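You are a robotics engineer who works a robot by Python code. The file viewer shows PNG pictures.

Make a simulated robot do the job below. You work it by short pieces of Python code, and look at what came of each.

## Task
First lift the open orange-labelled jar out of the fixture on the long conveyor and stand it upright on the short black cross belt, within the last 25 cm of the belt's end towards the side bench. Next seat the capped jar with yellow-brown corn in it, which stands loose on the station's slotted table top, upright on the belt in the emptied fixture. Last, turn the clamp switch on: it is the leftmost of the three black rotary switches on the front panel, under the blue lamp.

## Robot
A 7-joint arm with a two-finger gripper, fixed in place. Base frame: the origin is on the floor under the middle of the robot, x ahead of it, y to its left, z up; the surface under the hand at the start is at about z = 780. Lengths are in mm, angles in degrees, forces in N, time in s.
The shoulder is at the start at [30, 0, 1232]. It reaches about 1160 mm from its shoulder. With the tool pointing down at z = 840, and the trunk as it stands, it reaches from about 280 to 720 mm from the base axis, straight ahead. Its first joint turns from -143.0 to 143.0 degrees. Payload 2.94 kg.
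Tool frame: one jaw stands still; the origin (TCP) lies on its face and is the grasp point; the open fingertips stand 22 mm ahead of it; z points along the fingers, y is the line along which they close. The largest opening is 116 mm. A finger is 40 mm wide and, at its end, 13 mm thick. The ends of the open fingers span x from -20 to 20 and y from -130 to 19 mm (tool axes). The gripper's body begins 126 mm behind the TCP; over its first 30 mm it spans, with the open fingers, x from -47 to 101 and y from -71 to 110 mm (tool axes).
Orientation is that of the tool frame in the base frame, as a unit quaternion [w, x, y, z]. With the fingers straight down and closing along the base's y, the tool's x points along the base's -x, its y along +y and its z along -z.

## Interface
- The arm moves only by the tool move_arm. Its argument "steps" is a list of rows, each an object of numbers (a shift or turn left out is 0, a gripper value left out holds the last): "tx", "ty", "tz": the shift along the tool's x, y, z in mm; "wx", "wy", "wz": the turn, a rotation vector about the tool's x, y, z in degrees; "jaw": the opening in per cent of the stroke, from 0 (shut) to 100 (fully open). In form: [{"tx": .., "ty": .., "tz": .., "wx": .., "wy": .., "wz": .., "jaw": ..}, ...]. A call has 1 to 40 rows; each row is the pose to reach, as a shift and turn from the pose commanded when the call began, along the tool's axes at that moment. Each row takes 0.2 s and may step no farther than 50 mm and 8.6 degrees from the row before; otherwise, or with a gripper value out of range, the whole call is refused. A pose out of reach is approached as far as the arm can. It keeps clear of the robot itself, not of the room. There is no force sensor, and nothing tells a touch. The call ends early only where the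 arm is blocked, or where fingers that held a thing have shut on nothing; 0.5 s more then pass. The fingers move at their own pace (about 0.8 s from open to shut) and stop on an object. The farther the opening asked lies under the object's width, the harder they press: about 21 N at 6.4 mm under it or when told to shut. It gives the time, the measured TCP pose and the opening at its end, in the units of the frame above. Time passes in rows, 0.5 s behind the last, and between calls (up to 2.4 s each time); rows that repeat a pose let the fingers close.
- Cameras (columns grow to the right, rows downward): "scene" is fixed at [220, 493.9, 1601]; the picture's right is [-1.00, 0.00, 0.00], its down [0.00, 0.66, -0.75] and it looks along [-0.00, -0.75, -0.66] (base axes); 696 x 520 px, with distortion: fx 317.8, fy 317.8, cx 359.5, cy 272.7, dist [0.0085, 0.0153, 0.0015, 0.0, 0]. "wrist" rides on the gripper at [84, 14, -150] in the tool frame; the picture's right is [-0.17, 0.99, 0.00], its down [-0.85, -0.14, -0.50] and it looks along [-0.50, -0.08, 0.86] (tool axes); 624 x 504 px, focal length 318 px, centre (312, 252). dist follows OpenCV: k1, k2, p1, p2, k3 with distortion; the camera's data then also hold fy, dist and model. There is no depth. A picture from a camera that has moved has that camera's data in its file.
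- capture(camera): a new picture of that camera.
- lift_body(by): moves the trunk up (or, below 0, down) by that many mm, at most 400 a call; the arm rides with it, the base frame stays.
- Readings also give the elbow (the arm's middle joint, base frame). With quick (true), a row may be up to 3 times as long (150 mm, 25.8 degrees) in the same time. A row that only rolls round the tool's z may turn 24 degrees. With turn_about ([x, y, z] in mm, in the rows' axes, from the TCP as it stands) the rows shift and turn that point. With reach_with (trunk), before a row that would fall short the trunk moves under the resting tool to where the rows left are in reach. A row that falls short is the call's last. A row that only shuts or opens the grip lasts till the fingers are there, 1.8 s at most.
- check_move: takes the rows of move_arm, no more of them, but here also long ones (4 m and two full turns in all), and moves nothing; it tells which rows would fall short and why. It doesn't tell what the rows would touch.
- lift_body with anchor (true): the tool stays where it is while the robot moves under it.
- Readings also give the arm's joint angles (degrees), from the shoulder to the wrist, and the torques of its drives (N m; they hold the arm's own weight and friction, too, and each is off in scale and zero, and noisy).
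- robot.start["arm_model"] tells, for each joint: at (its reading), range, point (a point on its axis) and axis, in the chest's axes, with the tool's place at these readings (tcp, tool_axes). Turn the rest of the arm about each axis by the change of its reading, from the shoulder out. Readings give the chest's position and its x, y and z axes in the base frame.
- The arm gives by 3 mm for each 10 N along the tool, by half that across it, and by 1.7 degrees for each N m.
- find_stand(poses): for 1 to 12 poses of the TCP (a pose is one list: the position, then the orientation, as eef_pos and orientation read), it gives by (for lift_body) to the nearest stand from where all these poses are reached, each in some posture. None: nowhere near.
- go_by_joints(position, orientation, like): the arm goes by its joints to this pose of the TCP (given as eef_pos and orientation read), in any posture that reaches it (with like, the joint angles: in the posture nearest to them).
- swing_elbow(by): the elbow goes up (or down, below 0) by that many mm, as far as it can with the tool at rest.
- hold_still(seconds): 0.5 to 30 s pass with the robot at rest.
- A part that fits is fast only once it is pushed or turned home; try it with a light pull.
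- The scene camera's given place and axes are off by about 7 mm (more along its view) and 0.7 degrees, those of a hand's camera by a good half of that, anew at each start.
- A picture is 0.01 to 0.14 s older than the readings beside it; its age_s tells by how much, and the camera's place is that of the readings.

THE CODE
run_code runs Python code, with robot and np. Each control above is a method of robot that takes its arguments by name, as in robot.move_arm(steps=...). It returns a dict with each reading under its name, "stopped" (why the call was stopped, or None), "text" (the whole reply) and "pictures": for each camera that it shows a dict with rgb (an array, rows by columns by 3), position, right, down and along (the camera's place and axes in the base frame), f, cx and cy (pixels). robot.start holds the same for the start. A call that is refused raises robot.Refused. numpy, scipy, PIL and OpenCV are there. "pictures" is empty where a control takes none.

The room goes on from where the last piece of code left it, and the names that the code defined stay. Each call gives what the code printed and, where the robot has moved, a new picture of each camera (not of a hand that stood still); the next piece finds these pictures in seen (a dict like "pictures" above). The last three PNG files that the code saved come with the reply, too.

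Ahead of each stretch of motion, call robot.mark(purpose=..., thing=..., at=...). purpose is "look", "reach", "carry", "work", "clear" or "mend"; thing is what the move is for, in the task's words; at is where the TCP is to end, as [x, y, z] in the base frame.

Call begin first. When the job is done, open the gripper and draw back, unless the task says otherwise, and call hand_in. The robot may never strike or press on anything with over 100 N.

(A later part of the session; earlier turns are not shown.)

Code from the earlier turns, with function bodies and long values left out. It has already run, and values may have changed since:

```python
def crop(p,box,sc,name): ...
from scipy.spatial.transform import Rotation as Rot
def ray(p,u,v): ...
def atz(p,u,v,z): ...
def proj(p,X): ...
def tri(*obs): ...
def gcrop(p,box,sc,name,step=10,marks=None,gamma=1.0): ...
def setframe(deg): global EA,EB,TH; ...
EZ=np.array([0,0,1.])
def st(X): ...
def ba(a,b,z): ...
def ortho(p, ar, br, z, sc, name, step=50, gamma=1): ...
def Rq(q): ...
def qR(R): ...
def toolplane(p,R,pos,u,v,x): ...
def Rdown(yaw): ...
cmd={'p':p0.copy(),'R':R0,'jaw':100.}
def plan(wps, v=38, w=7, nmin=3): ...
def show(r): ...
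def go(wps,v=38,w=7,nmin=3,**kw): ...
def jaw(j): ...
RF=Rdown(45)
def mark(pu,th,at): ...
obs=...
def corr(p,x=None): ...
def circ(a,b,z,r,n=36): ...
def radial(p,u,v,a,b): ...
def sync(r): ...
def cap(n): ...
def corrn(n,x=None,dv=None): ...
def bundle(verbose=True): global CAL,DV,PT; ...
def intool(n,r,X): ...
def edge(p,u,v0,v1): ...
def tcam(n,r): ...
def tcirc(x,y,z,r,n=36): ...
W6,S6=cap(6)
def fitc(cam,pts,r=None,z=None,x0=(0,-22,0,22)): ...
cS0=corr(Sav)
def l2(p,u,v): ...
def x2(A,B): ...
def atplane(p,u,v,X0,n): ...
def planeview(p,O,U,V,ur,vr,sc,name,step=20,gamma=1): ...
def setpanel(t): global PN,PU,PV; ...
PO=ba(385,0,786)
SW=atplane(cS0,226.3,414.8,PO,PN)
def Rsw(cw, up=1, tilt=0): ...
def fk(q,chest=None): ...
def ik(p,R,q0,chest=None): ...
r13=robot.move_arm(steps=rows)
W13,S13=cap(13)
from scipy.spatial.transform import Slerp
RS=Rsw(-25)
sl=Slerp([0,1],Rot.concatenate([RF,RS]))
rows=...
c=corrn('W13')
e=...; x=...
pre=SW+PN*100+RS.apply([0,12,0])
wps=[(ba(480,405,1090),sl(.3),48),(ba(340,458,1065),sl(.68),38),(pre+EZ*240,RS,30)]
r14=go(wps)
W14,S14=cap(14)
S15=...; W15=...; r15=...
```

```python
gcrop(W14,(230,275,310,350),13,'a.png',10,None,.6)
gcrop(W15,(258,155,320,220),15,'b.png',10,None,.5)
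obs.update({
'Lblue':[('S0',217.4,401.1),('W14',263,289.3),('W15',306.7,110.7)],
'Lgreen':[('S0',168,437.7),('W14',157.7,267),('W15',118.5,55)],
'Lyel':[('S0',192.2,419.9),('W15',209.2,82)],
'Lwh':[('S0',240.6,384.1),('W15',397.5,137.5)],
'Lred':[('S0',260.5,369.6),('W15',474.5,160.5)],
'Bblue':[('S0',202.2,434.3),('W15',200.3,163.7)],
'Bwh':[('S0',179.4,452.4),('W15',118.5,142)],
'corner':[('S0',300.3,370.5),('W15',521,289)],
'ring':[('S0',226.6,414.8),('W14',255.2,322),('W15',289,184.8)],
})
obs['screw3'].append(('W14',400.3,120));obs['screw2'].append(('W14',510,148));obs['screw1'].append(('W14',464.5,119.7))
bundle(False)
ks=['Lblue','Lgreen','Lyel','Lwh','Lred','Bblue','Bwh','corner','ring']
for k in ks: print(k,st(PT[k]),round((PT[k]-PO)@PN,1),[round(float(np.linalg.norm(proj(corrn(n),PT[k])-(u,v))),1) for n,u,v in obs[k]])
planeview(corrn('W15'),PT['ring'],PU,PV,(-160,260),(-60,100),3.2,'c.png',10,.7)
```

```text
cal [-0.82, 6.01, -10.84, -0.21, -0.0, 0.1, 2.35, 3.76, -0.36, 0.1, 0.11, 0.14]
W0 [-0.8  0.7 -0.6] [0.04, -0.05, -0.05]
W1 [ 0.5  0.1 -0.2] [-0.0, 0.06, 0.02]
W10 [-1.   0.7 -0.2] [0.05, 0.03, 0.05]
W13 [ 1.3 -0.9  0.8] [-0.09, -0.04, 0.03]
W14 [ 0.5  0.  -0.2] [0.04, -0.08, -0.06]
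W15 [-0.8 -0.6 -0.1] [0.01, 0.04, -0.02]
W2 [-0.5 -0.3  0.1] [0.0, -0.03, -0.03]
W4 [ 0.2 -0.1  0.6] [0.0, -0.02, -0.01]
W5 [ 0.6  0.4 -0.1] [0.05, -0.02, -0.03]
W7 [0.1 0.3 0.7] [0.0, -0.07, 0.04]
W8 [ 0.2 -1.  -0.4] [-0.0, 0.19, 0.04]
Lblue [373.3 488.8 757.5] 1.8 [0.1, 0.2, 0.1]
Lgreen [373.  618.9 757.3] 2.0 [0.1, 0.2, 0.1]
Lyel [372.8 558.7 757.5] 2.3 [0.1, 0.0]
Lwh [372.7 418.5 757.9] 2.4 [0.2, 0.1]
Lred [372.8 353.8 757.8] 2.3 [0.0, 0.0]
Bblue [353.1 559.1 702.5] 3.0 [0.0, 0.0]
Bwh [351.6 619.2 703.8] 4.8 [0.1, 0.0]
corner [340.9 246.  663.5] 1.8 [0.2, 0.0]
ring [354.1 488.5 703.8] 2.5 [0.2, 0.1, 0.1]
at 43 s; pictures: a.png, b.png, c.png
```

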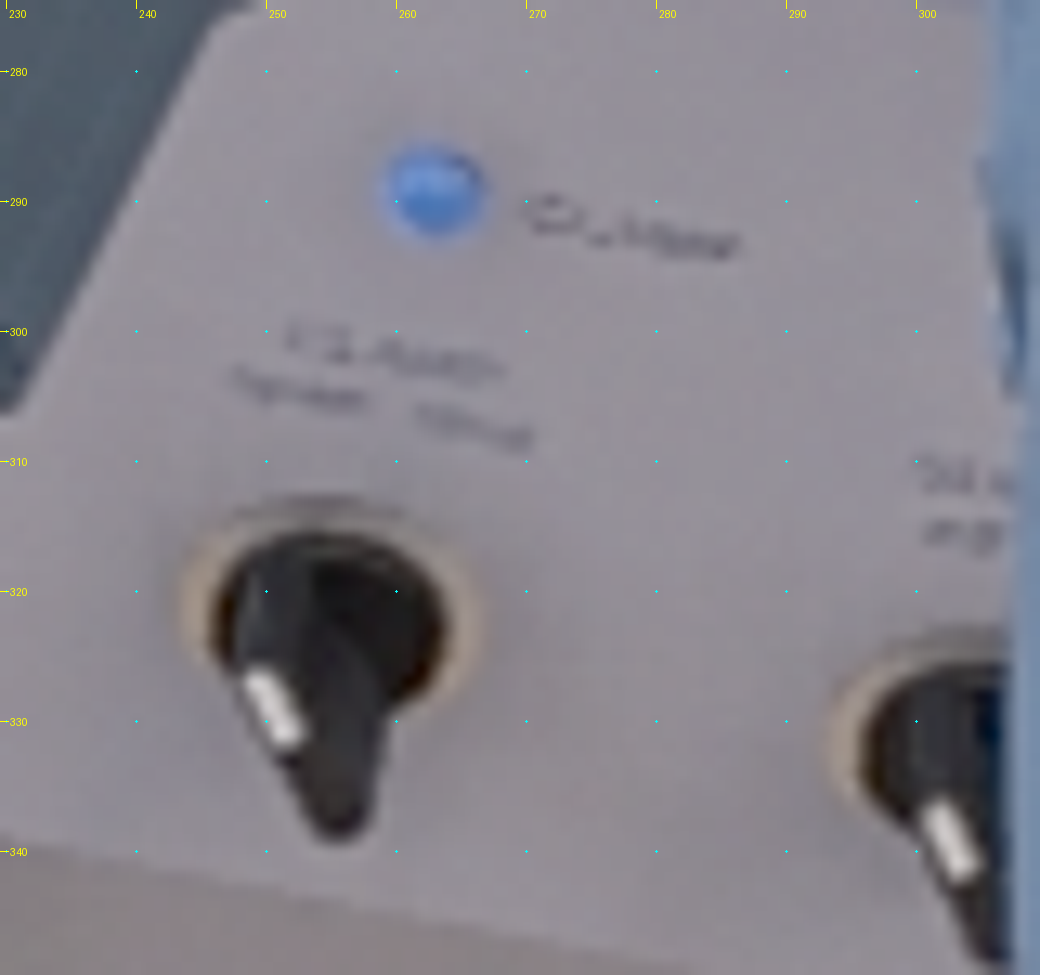

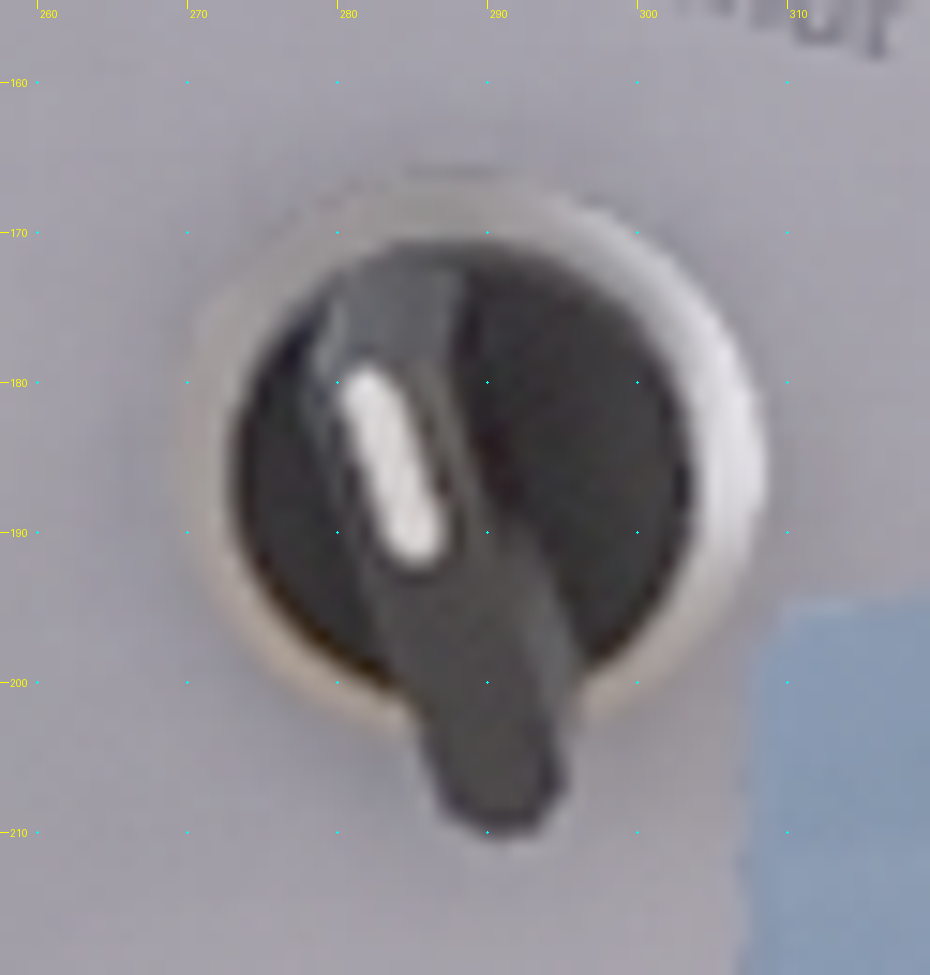

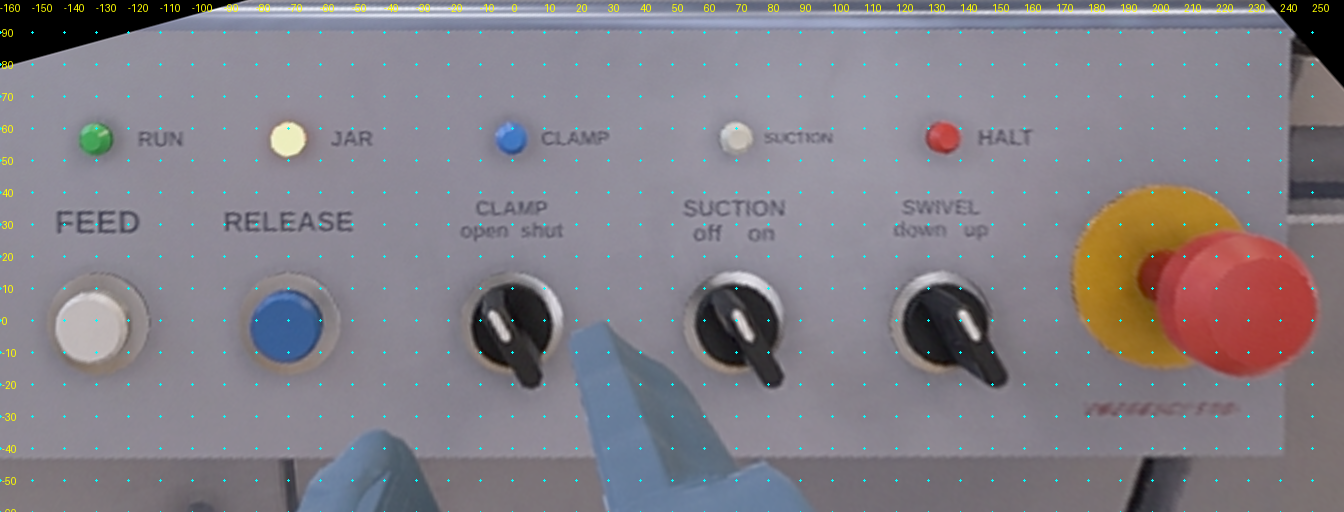

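```python
c14,c15=corrn('W14'),corrn('W15');K=PT['ring']
def pc(X): X=X-K;return np.array([X@PU,X@PV,X@PN])
A,e1=tri((c14,249.4,327),(c15,281.8,180.5));B,e2=tri((c14,251.7,331.4),(c15,285.3,190.5));C,e3=tri((c14,255.7,339),(c15,291.3,210))
print(pc(A),pc(B),pc(C),e1,e2,e3)
h=(pc(A)[2]+pc(B)[2])/2
pp=[pc(atplane(c15,*uv,K+PN*h,PN)) for uv in [(281.8,180.5),(285.3,190.5),(291,209.5),(278.3,180),(286.5,178),(286,206),(294,204.5)]]
print(np.array(pp));d=pp[0]-pp[2];print(np.degrees(np.arctan2(d[0],d[1])))
print('disc',pc(tri((c14,254.7,323),(c15,288.2,186.2))[0]))
print('ring in tool',intool('W15',r15,K),'top',intool('W15',r15,K+PN*h),intool('W15',r15,A),intool('W15',r15,B))
TC=tcam('W15',r15)
for k,uv,x in [('ftip',(308.5,196),20),('ftip',(324,194.5),20),('f',(306.5,250),20),('f',(307,310),20),('f',(307,490),20),('mtip',(229,210),18),('mtip2',(240,217),14),('mfar',(254.5,263),-16),('pad tip near',(233,225),16),('pad root near',(211,257),16),('pad root far',(231,306),-16)]:
    print(k,atplane(TC,*uv,np.array([x,0,0]),np.array([1.,0,0])))
print(TC['position'])
gcrop(S15,(200,395,300,505),9,'a.png',10,proj(corr(S15),np.array(r15['eef_pos'])+Rq(r15['orientation']).apply([[0,0,0],[20,0,22],[-20,0,22],[20,13,22],[20,-36,22],[-20,-36,22]])),.7)
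```

```text
[-6.1  8.5 19.9] [-1.9  1.7 19.9] [  6.  -13.7  16.8] [0.2 0.2] [0.2 0.2] [0.1 0.1]
[[ -6.3   8.5  19.9]
 [ -2.1   1.7  19.9]
 [  5.6 -12.1  19.9]
 [ -8.9   8.2  19.9]
 [ -3.4  11.3  19.9]
 [  1.2 -10.3  19.9]
 [  6.9  -7.4  19.9]]
-30.0512345601475
disc [-0.3 -1.   1. ]
ring in tool [  3.  -16.7  97.5] top [  2.9 -16.7  77.6] [ 13.2 -18.6  77.6] [  5.3 -17.7  77.6]
ftip [20.   2.9 16.8]
ftip [20.  11.6 15.2]
f [ 20.    2.6 -43.7]
f [ 20.    3.2 -79.5]
f [  20.     3.8 -125.9]
mtip [ 18.  -44.6  21. ]
mtip2 [ 14.  -38.4  17.5]
mfar [-16.  -37.3  14.2]
pad tip near [ 16.  -38.8   2.6]
pad root near [ 16.  -41.9 -29.8]
pad root far [-16.  -43.4 -25.5]
[  80.9   15.1 -152.3]
at 43 s; pictures: a.png
```

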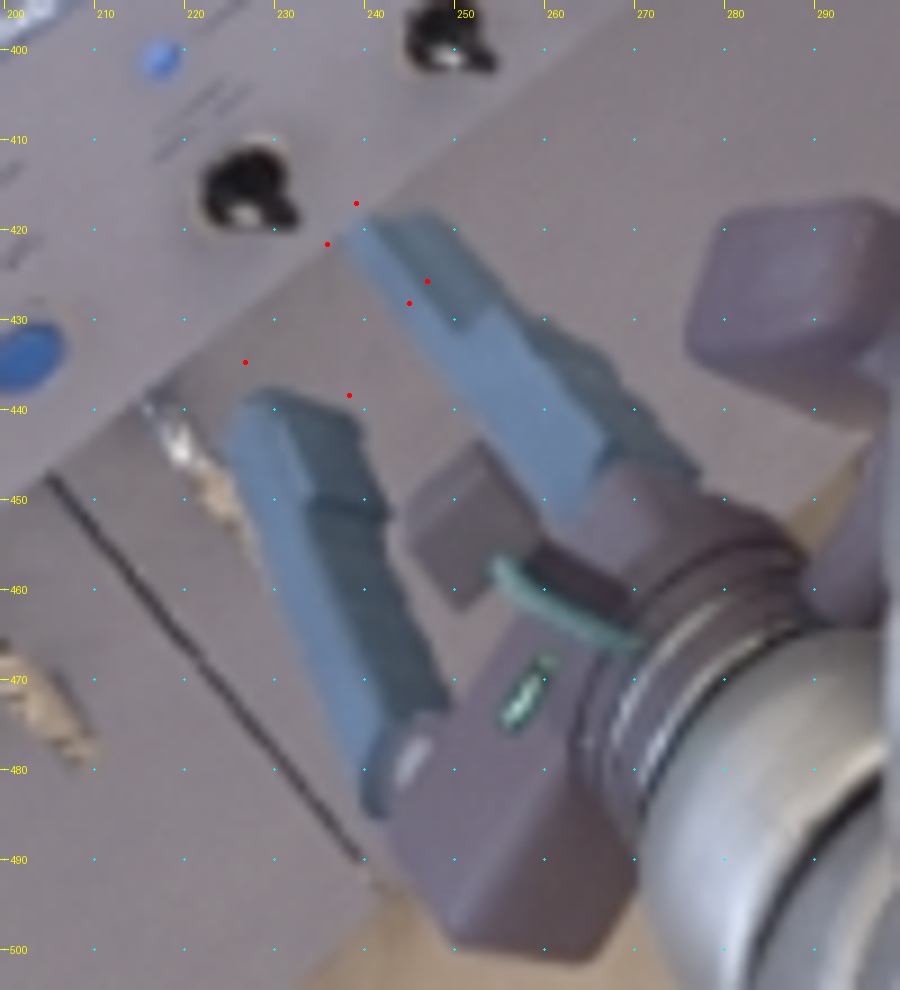

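```python
K2=K-.5*PU-.7*PV
Kc=cmd['p']+cmd['R'].apply(intool('W15',r15,K2));print(st(Kc))
RG=Rsw(-30)
wps=[(Kc-RG.apply([1,-8,34]),RG,21)]
mark('reach','clamp switch',wps[-1][0])
r16=go(wps,v=20)
W16,S16=cap(16)
gcrop(W16,(230,150,350,270),8,'a.png',10,proj(corr(W16),np.array([K,A,B,C])),.6)
gcrop(S16,(200,390,270,460),13,'b.png',10,None,.7)
```

```text
[353.2 493.9 701.2]
t 44.6 st [322.7 482.  717.8] cmd [322.1 486.4 715.3] rot err [-0.1  0.2  0. ] w 23.2 stopped None
 q [-15.6, 30.5, -26.0, 18.8, -64.3, 26.0, -42.3] tq [-0.8, -19.51, -2.12, 0.68, -0.69, 1.95, 0.41] trunk [-170.0, 320.0]
at 45 s; pictures: scene, wrist, a.png, b.png
```

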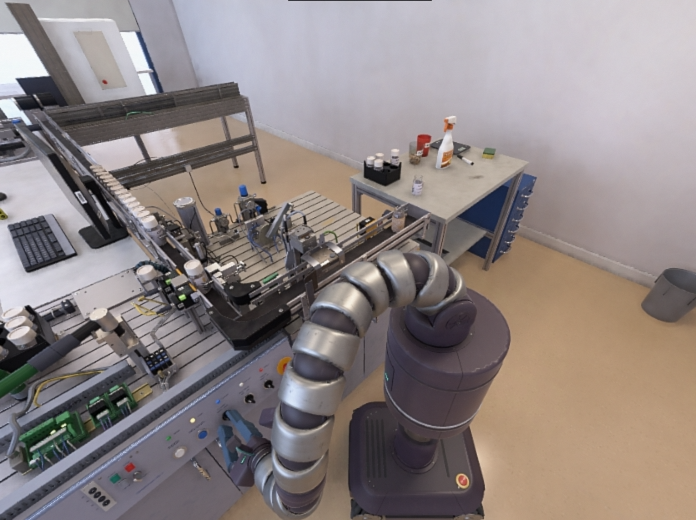

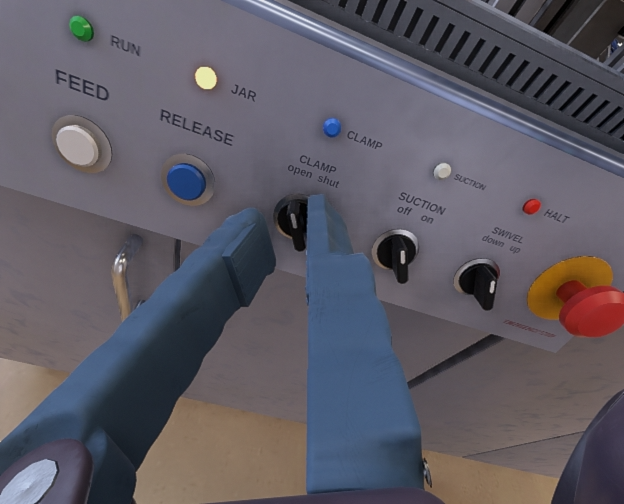

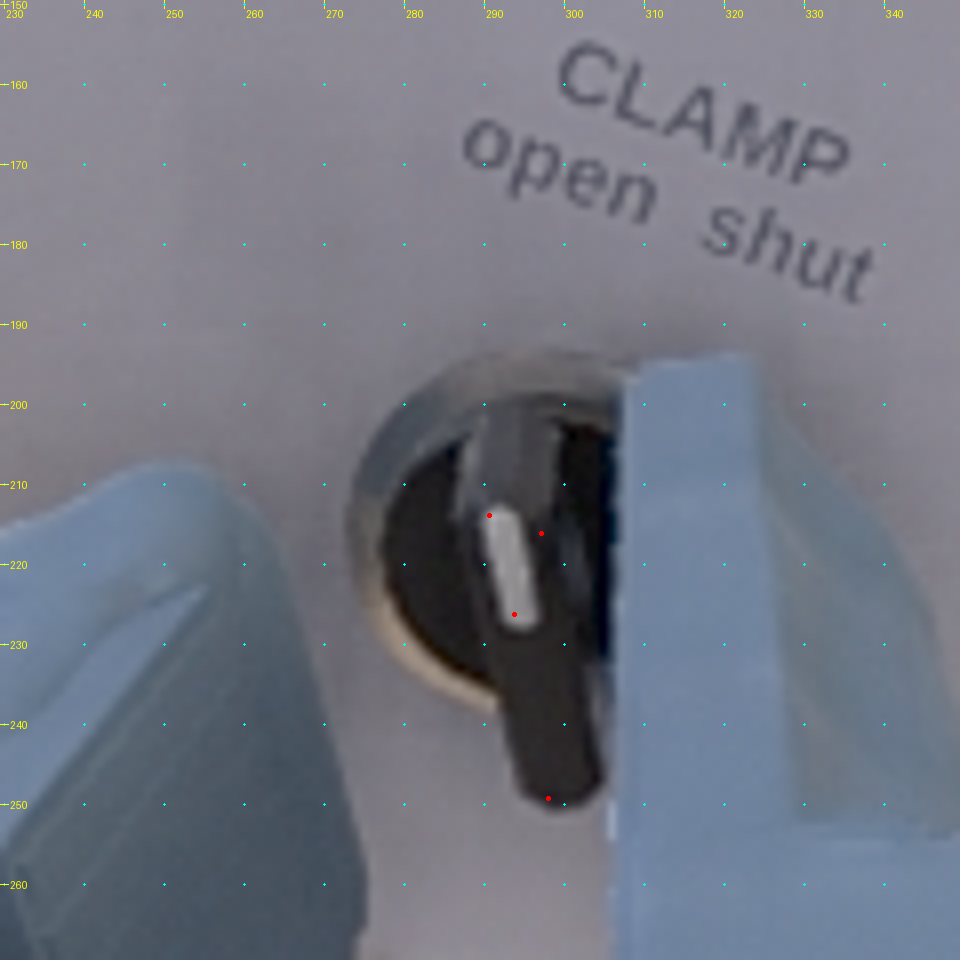

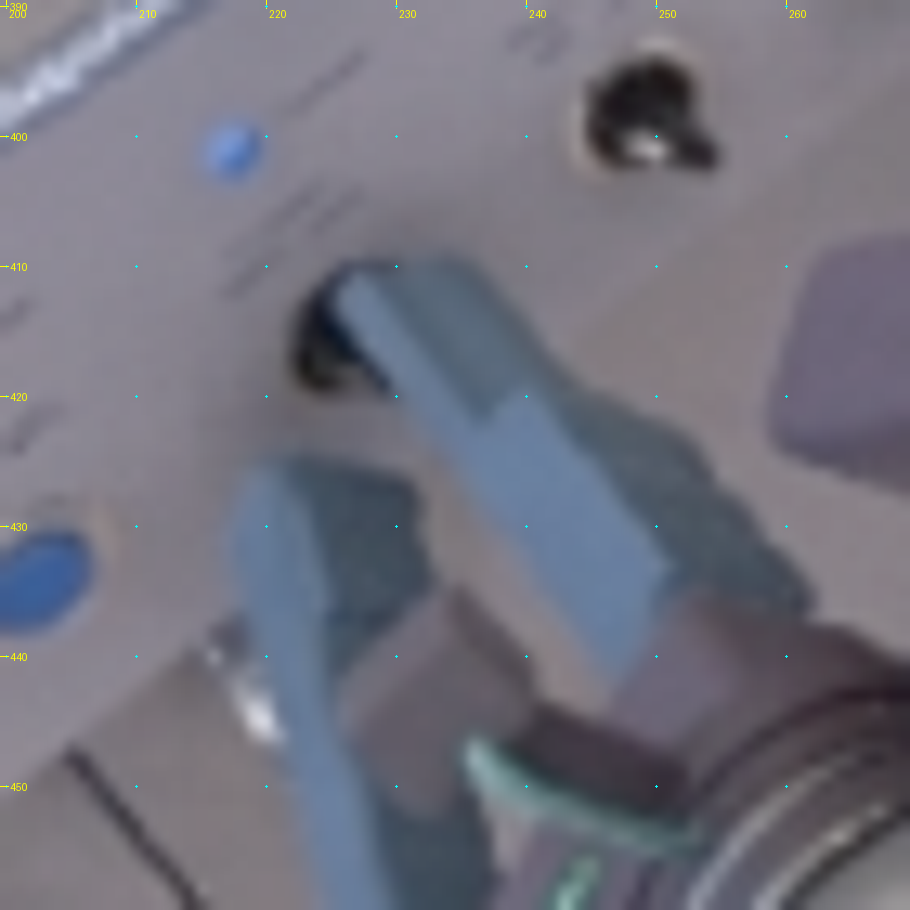

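```python
obs['hA']=[('W14',249.4,327),('W15',281.8,180.5),('W16',291.7,214.3)]
obs['hB']=[('W14',251.7,331.4),('W15',285.3,190.5),('W16',294.7,226.7)]
for k,v in {'Lblue':(331.8,127.3),'Lgreen':(80.5,28),'Lyel':(205.3,77.8),'Lwh':(442.5,171),'Lred':(532,206),'Bblue':(185,181.7),'Bwh':(77,146),'corner':(557,352)}.items(): obs[k].append(('W16',*v))
bundle(False)
for k in ['hA','hB']+ks: print(k,st(PT[k]),intool('W16',r16,PT[k]),[round(float(np.linalg.norm(proj(corrn(n),PT[k])-(u,v))),1) for n,u,v in obs[k]])
c16=corrn('W16');cS=corr(S16)
for k,a,b in [('ftip',(226.3,410.5),(316,195)),('mtip',(219.5,424.5),(251,207.3))]:
    X,e=tri((cS,*a),(c16,*b));print(k,intool('W16',r16,X),e)
TC=tcam('W16',r16)
for k,uv,x in [('ftip',(308.5,196),20),('f',(306.5,250),20),('f',(306.3,240),-20),('mtip',(251,207.3),19),('mtip2',(262,215),16),('mfar',(275.5,260),-17)]:
    print(k,atplane(TC,*uv,np.array([x,0,0]),np.array([1.,0,0])))
```

```text
cal [-0.73, 6.35, -10.45, -0.2, -0.0, 0.1, 2.43, 3.44, -0.21, 0.08, 0.1, 0.14]
W0 [-0.8  0.7 -0.6] [0.04, -0.05, -0.05]
W1 [ 0.5  0.1 -0.2] [-0.0, 0.06, 0.02]
W10 [-1.   0.7 -0.2] [0.06, 0.04, 0.05]
W13 [ 1.3 -0.9  0.8] [-0.09, -0.04, 0.03]
W14 [ 0.3 -0.1 -0.3] [0.06, -0.07, -0.07]
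W15 [-1.5 -0.9  0.4] [-0.06, 0.06, 0.02]
W16 [ 0.8  0.2 -0.4] [0.06, -0.02, -0.03]
W2 [-0.5 -0.3  0.1] [0.0, -0.03, -0.03]
W4 [ 0.2 -0.1  0.6] [0.0, -0.02, -0.01]
W5 [ 0.6  0.4 -0.2] [0.06, -0.02, -0.03]
W7 [0.1 0.3 0.7] [0.0, -0.07, 0.04]
W8 [ 0.2 -1.  -0.4] [-0.0, 0.19, 0.04]
hA [337.6 494.4 719.2] [11.6 -7.2 12.9] [0.1, 0.0, 0.1]
hB [335.5 490.3 712.7] [ 3.6 -7.  12.9] [0.2, 0.1, 0.2]
Lblue [372.4 488.4 758.4] [50.5 22.1 33.1] [0.2, 0.0, 0.2, 0.2]
Lgreen [372.2 618.5 758.2] [115.2 -90.8  33.1] [0.1, 0.1, 0.2, 0.1]
Lyel [372.1 558.3 758.3] [ 85.1 -38.6  32.9] [0.1, 0.1, 0.1]
Lwh [371.1 418.5 759.2] [15.9 82.9 31.7] [0.3, 0.1, 0.2]
Lred [371.2 354.3 759.4] [-16.  138.6  31.7] [0.1, 0.2, 0.1]
Bblue [352.3 558.9 703.5] [ 35.  -68.2  31.9] [0.1, 0.4, 0.3]
Bwh [351.4 618.8 704.1] [  65.1 -120.    30.9] [0.1, 0.4, 0.3]
corner [340.6 245.9 664.9] [-156.  183.   33.] [0.3, 0.2, 0.3]
ring [353.4 488.2 704.8] [ 1.1 -6.1 32.5] [0.2, 0.1, 0.0]
ftip [16.6  8.  23. ] [0.4 0.4]
mtip [ 20.1 -26.8  10.1] [1.3 1.3]
ftip [20.   3.9 14.7]
f [ 20.    3.4 -45.4]
f [-20.   -4.8  39.7]
mtip [ 19.  -29.2  14.4]
mtip2 [ 16.  -22.7   7.9]
mfar [-17.  -23.3  13.8]
at 45 s; pictures: none, as the robot has not moved
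```

```python
wps=[(cmd['p']+RG.apply([0,-5.3,6.5]),RG,14)]
mark('reach','clamp switch',wps[-1][0])
rows,y=plan(wps,nmin=3)
rows+=[dict(rows[-1],jaw=0)]
r17=robot.move_arm(steps=rows);cmd.update(p=wps[-1][0],jaw=0);show(r17)
W17,S17=cap(17)
gcrop(W17,(230,150,350,270),8,'a.png',10,None,.6)
gcrop(S17,(200,390,270,460),13,'b.png',10,None,.7)
```

```text
t 46.6 st [328.5 486.8 711.7] cmd [327.4 491.  710.7] rot err [0.1 0.2 0.3] w 0.2 stopped None
 q [-15.0, 31.0, -25.3, 18.3, -66.3, 26.3, -43.1] tq [-3.39, -23.89, -4.83, -6.81, -2.77, -5.43, 0.35] trunk [-170.0, 320.0]
at 47 s; pictures: scene, wrist, a.png, b.png
```

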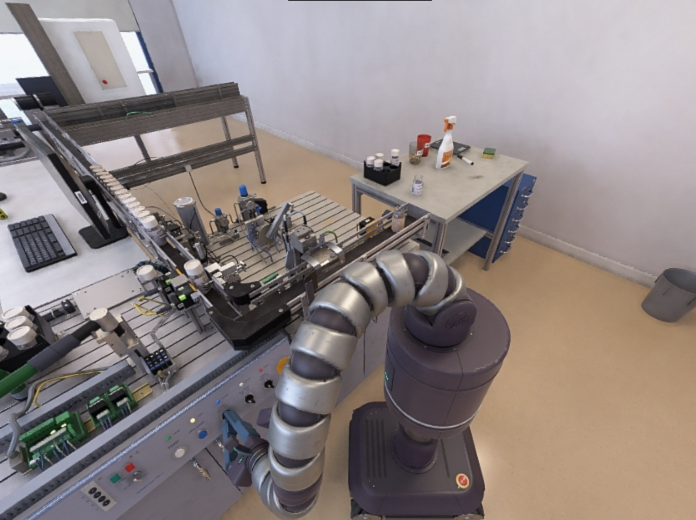

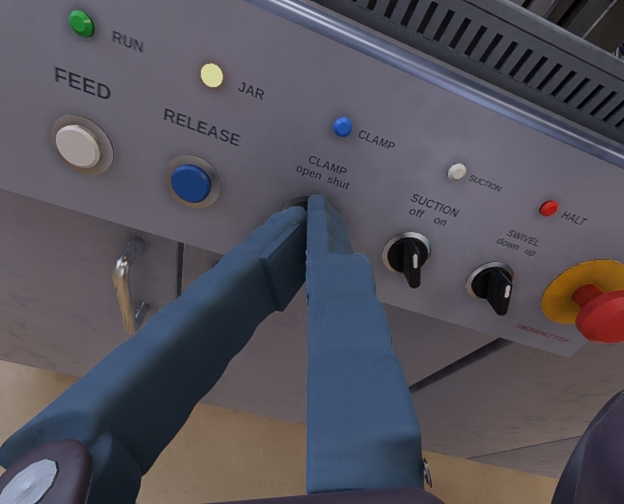

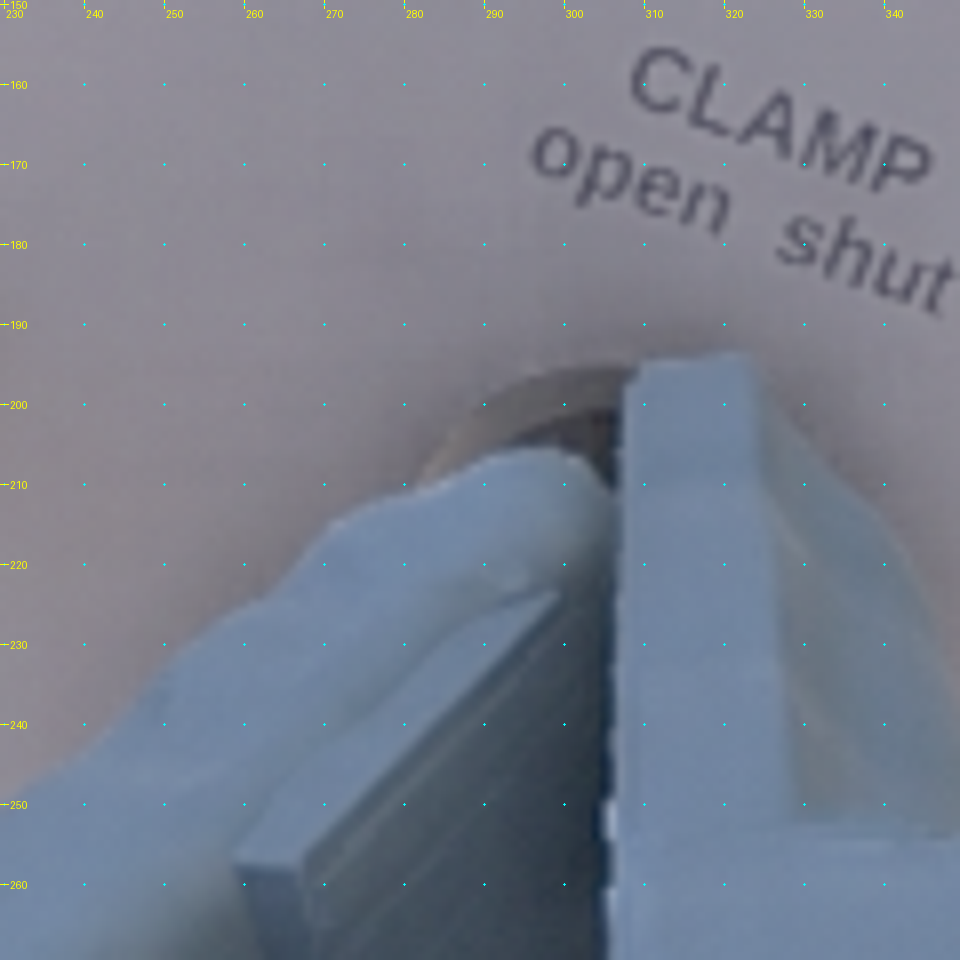

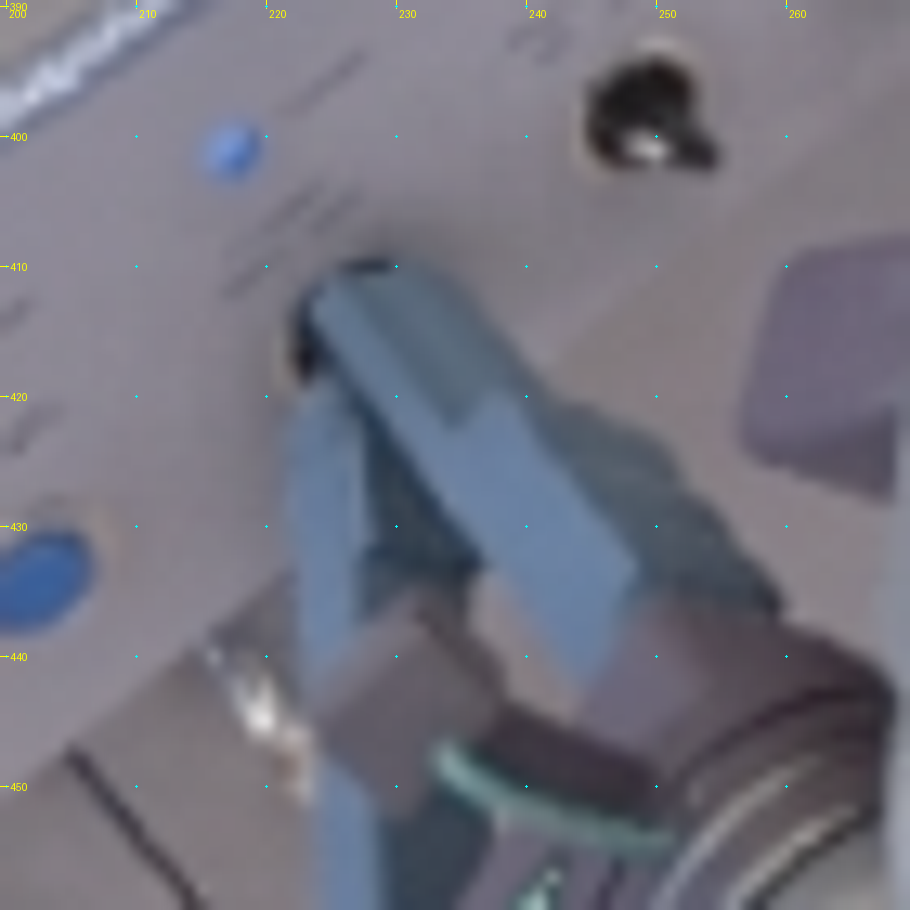

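```python
ta=np.array([1,-2.8,0]);sh=np.array([0,.8,0])
Rn=RG*Rot.from_euler('z',60,degrees=True)
pn=cmd['p']+RG.apply(ta+sh)-Rn.apply(ta)
rows=[dict(ty=.8,wz=float(a),jaw=0) for a in (3,9,17,25,33,41,49,55,59,60)]
mark('work','clamp switch',pn)
r18=robot.move_arm(steps=rows,turn_about=ta.tolist());cmd.update(p=pn,R=Rn);show(r18)
W18,S18=cap(18)
gcrop(W18,(150,100,400,300),4.5,'a.png',10,None,.6)
gcrop(S18,(200,390,270,460),13,'b.png',10,None,.7)
gcrop(S18,(160,235,250,315),10,'c.png',10,None,.7)
```

```text
t 48.9 st [326.8 487.1 708.9] cmd [326.6 491.3 708.4] rot err [-0.1 -0.3  0.1] w 0.2 stopped None
 q [-9.8, 31.6, -28.4, 17.5, -65.5, 27.1, 15.3] tq [-1.94, -33.05, -3.19, -7.25, -3.0, 5.68, 0.37] trunk [-170.0, 320.0]
at 49 s; pictures: scene, wrist, a.png, b.png, c.png
```

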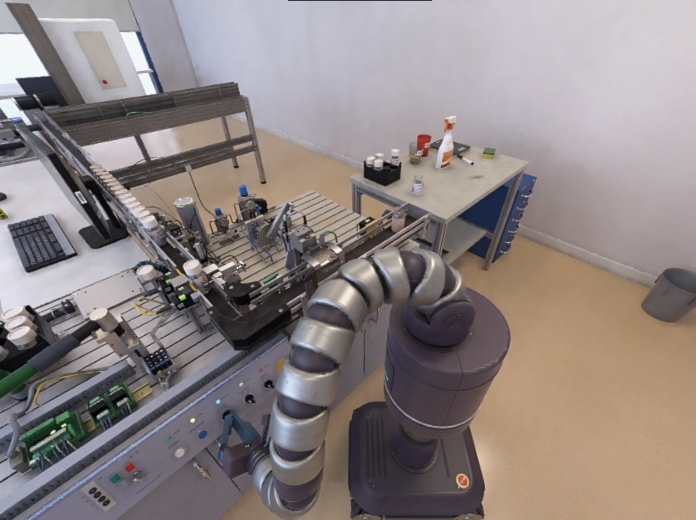

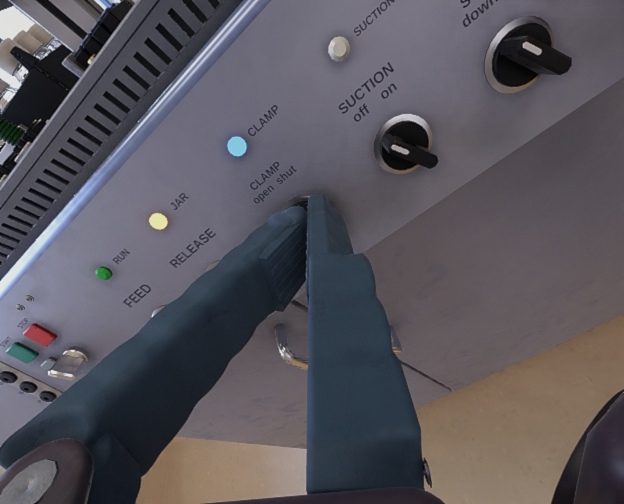

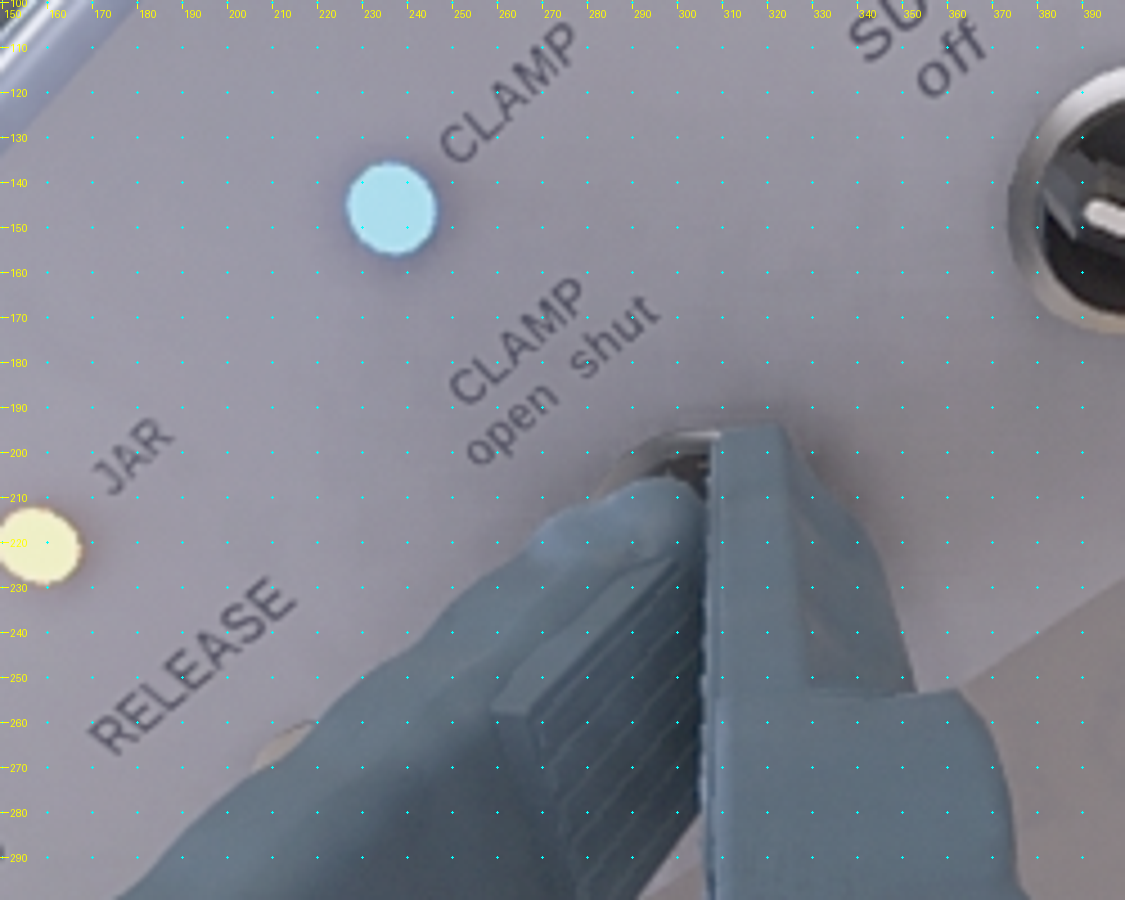

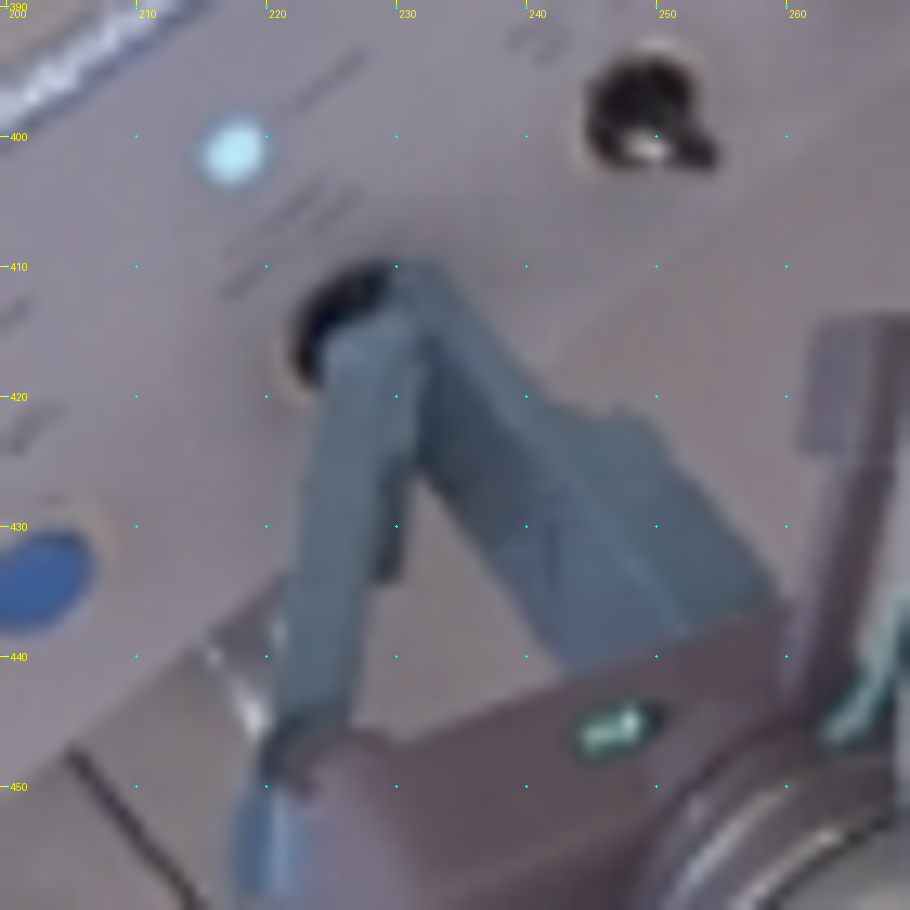

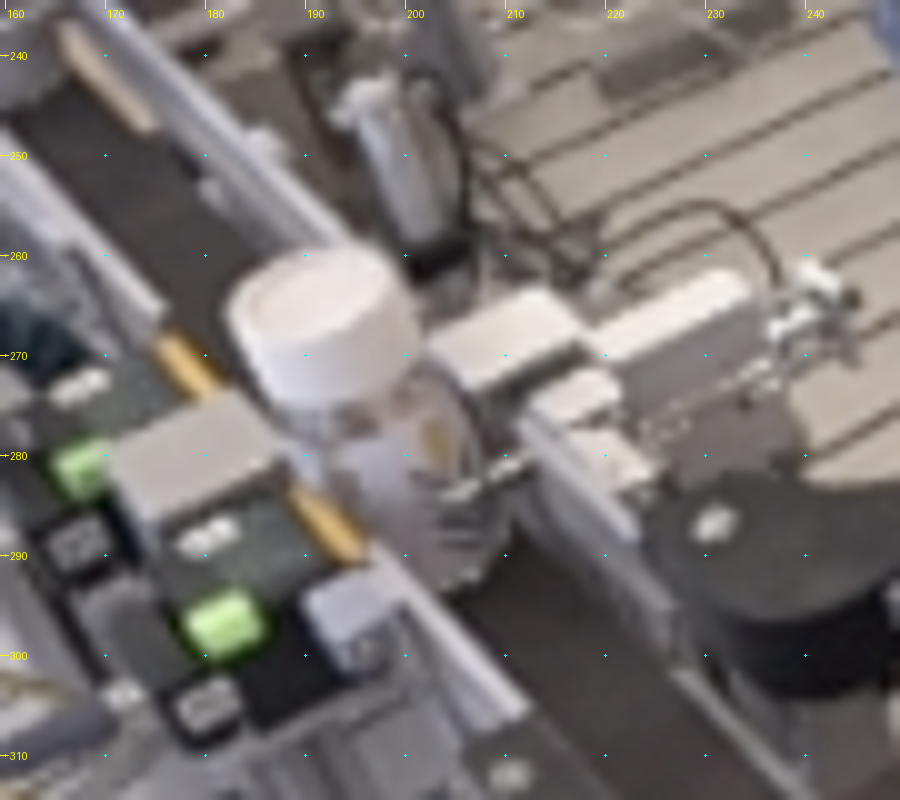

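```python
Rn=cmd['R']
wps=[(cmd['p']+Rn.apply([0,4,-12]),Rn,25),(cmd['p']+Rn.apply([0,6,-115]),Rn,70)]
mark('clear','clamp switch',wps[-1][0])
rows,y=plan(wps,v=28)
rows=[dict(ty=1,jaw=14),dict(ty=2.5,tz=-2,jaw=20)]+rows
print(robot.check_move(steps=rows)['text'],[round(r_['jaw']) for r_ in rows])
r19=robot.move_arm(steps=rows);cmd.update(p=wps[-1][0],jaw=70);show(r19)
W19,S19=cap(19)
gcrop(W19,(100,20,500,320),3,'a.png',50,None,.7)
gcrop(S19,(360,185,445,255),12,'b.png',10,proj(corr(S19),np.r_[circ(421,-321,912,24,16),circ(421,-321,996,19,16)]),.7)
gcrop(S19,(160,235,250,315),10,'c.png',10,proj(corr(S19),np.r_[circ(638,354,912,24,16),circ(638,354,1011,21,16)]),.7)
```

```text
every row is in reach [14, 20, 20, 37, 52, 62, 68, 70, 70]
t 51.2 st [218.2 480.8 745.6] cmd [216.9 486.1 743. ] rot err [ 0.2 -0.  -0.3] w 82.1 stopped None
 q [-27.1, 29.1, -28.0, 18.5, -48.1, 26.8, 14.7] tq [-0.68, -19.4, -0.77, 0.65, -0.87, 1.9, 0.33] trunk [-170.0, 320.0]
at 51 s; pictures: scene, wrist, a.png, b.png, c.png
```

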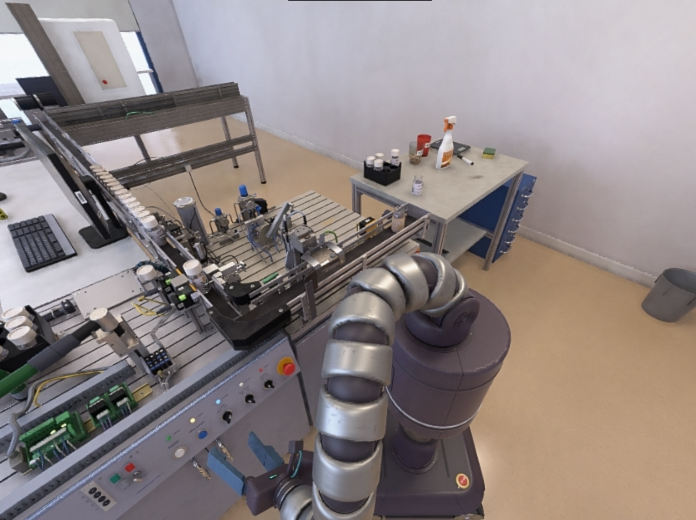

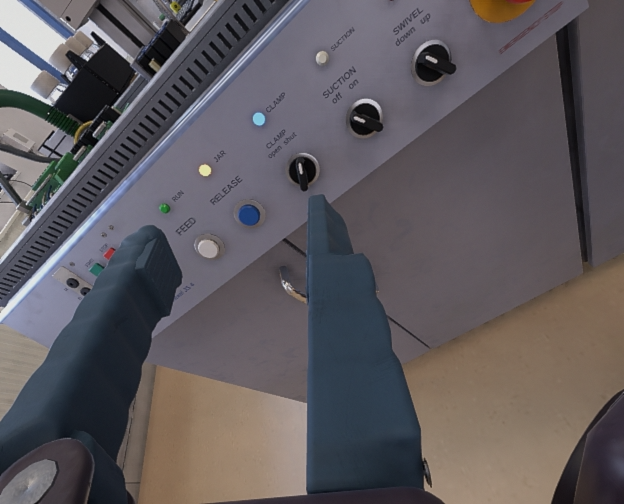

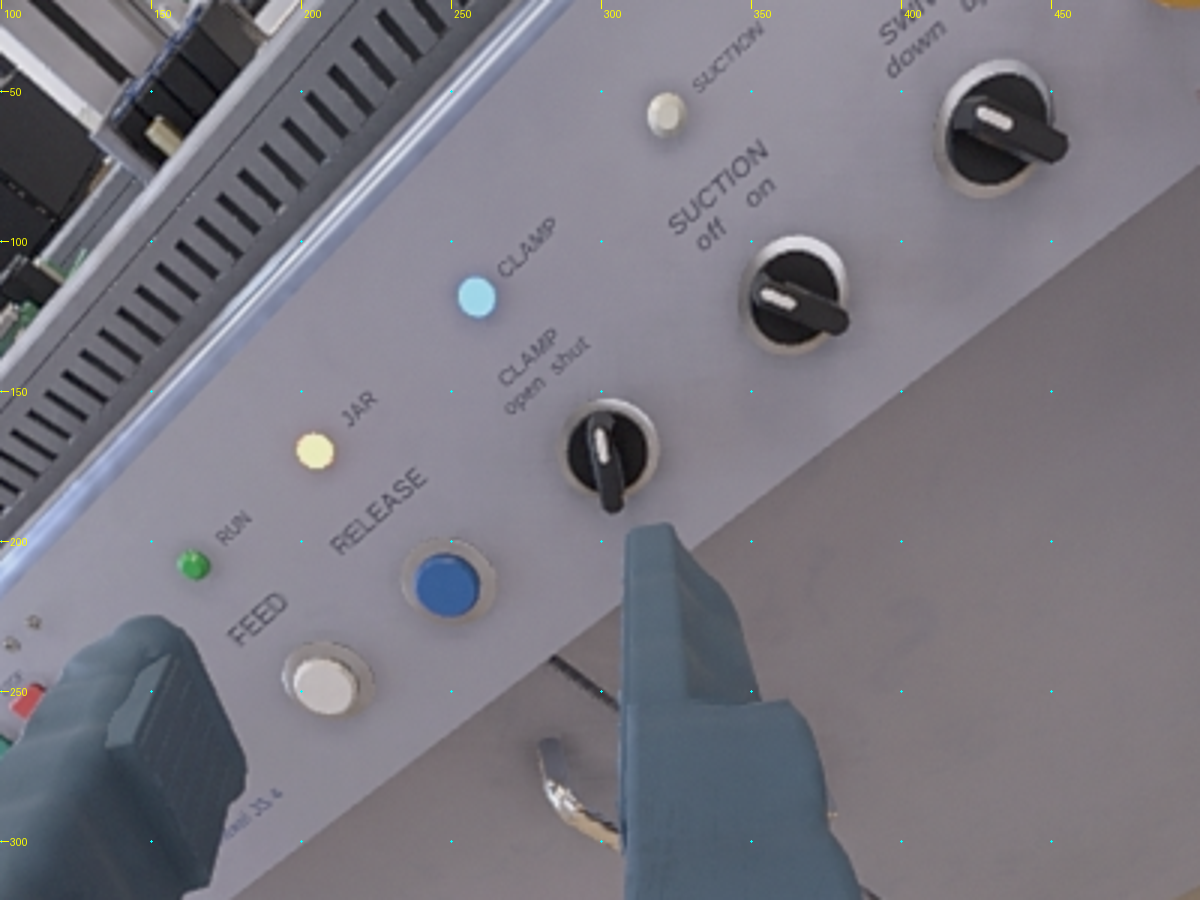

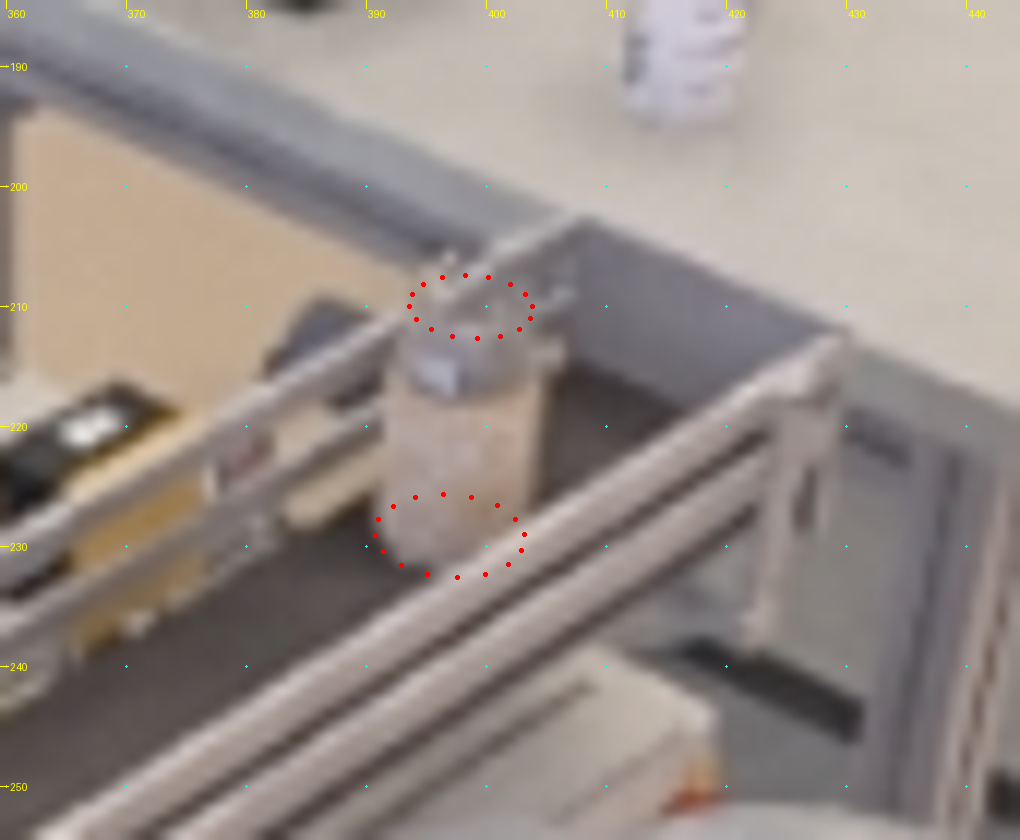

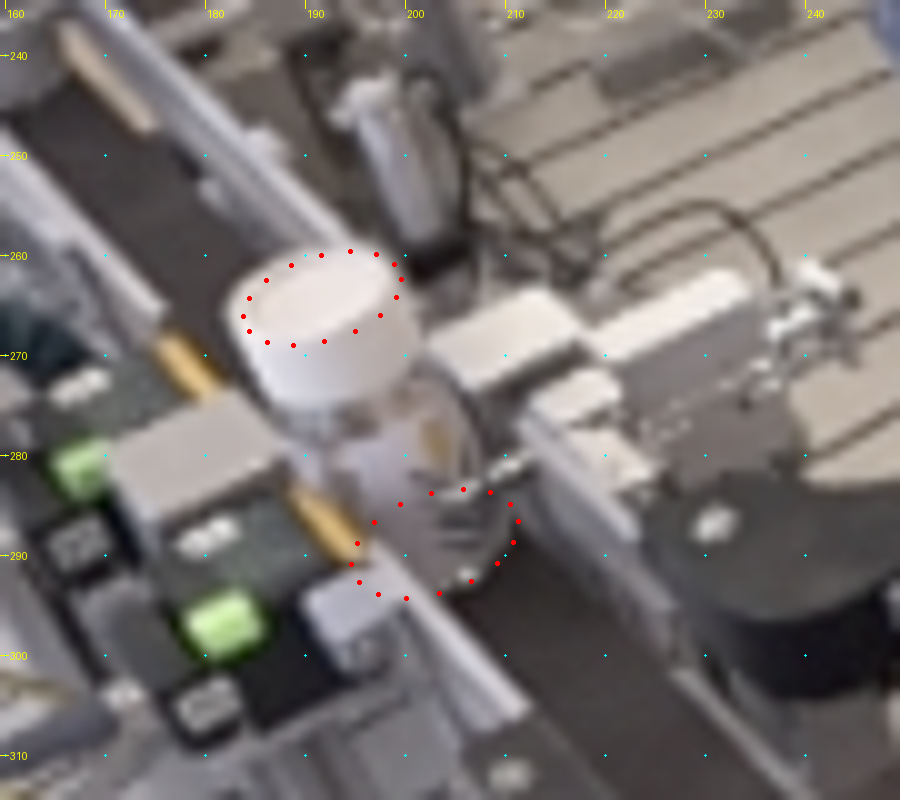

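Request:
hand_in()

```text
Handed in.
```

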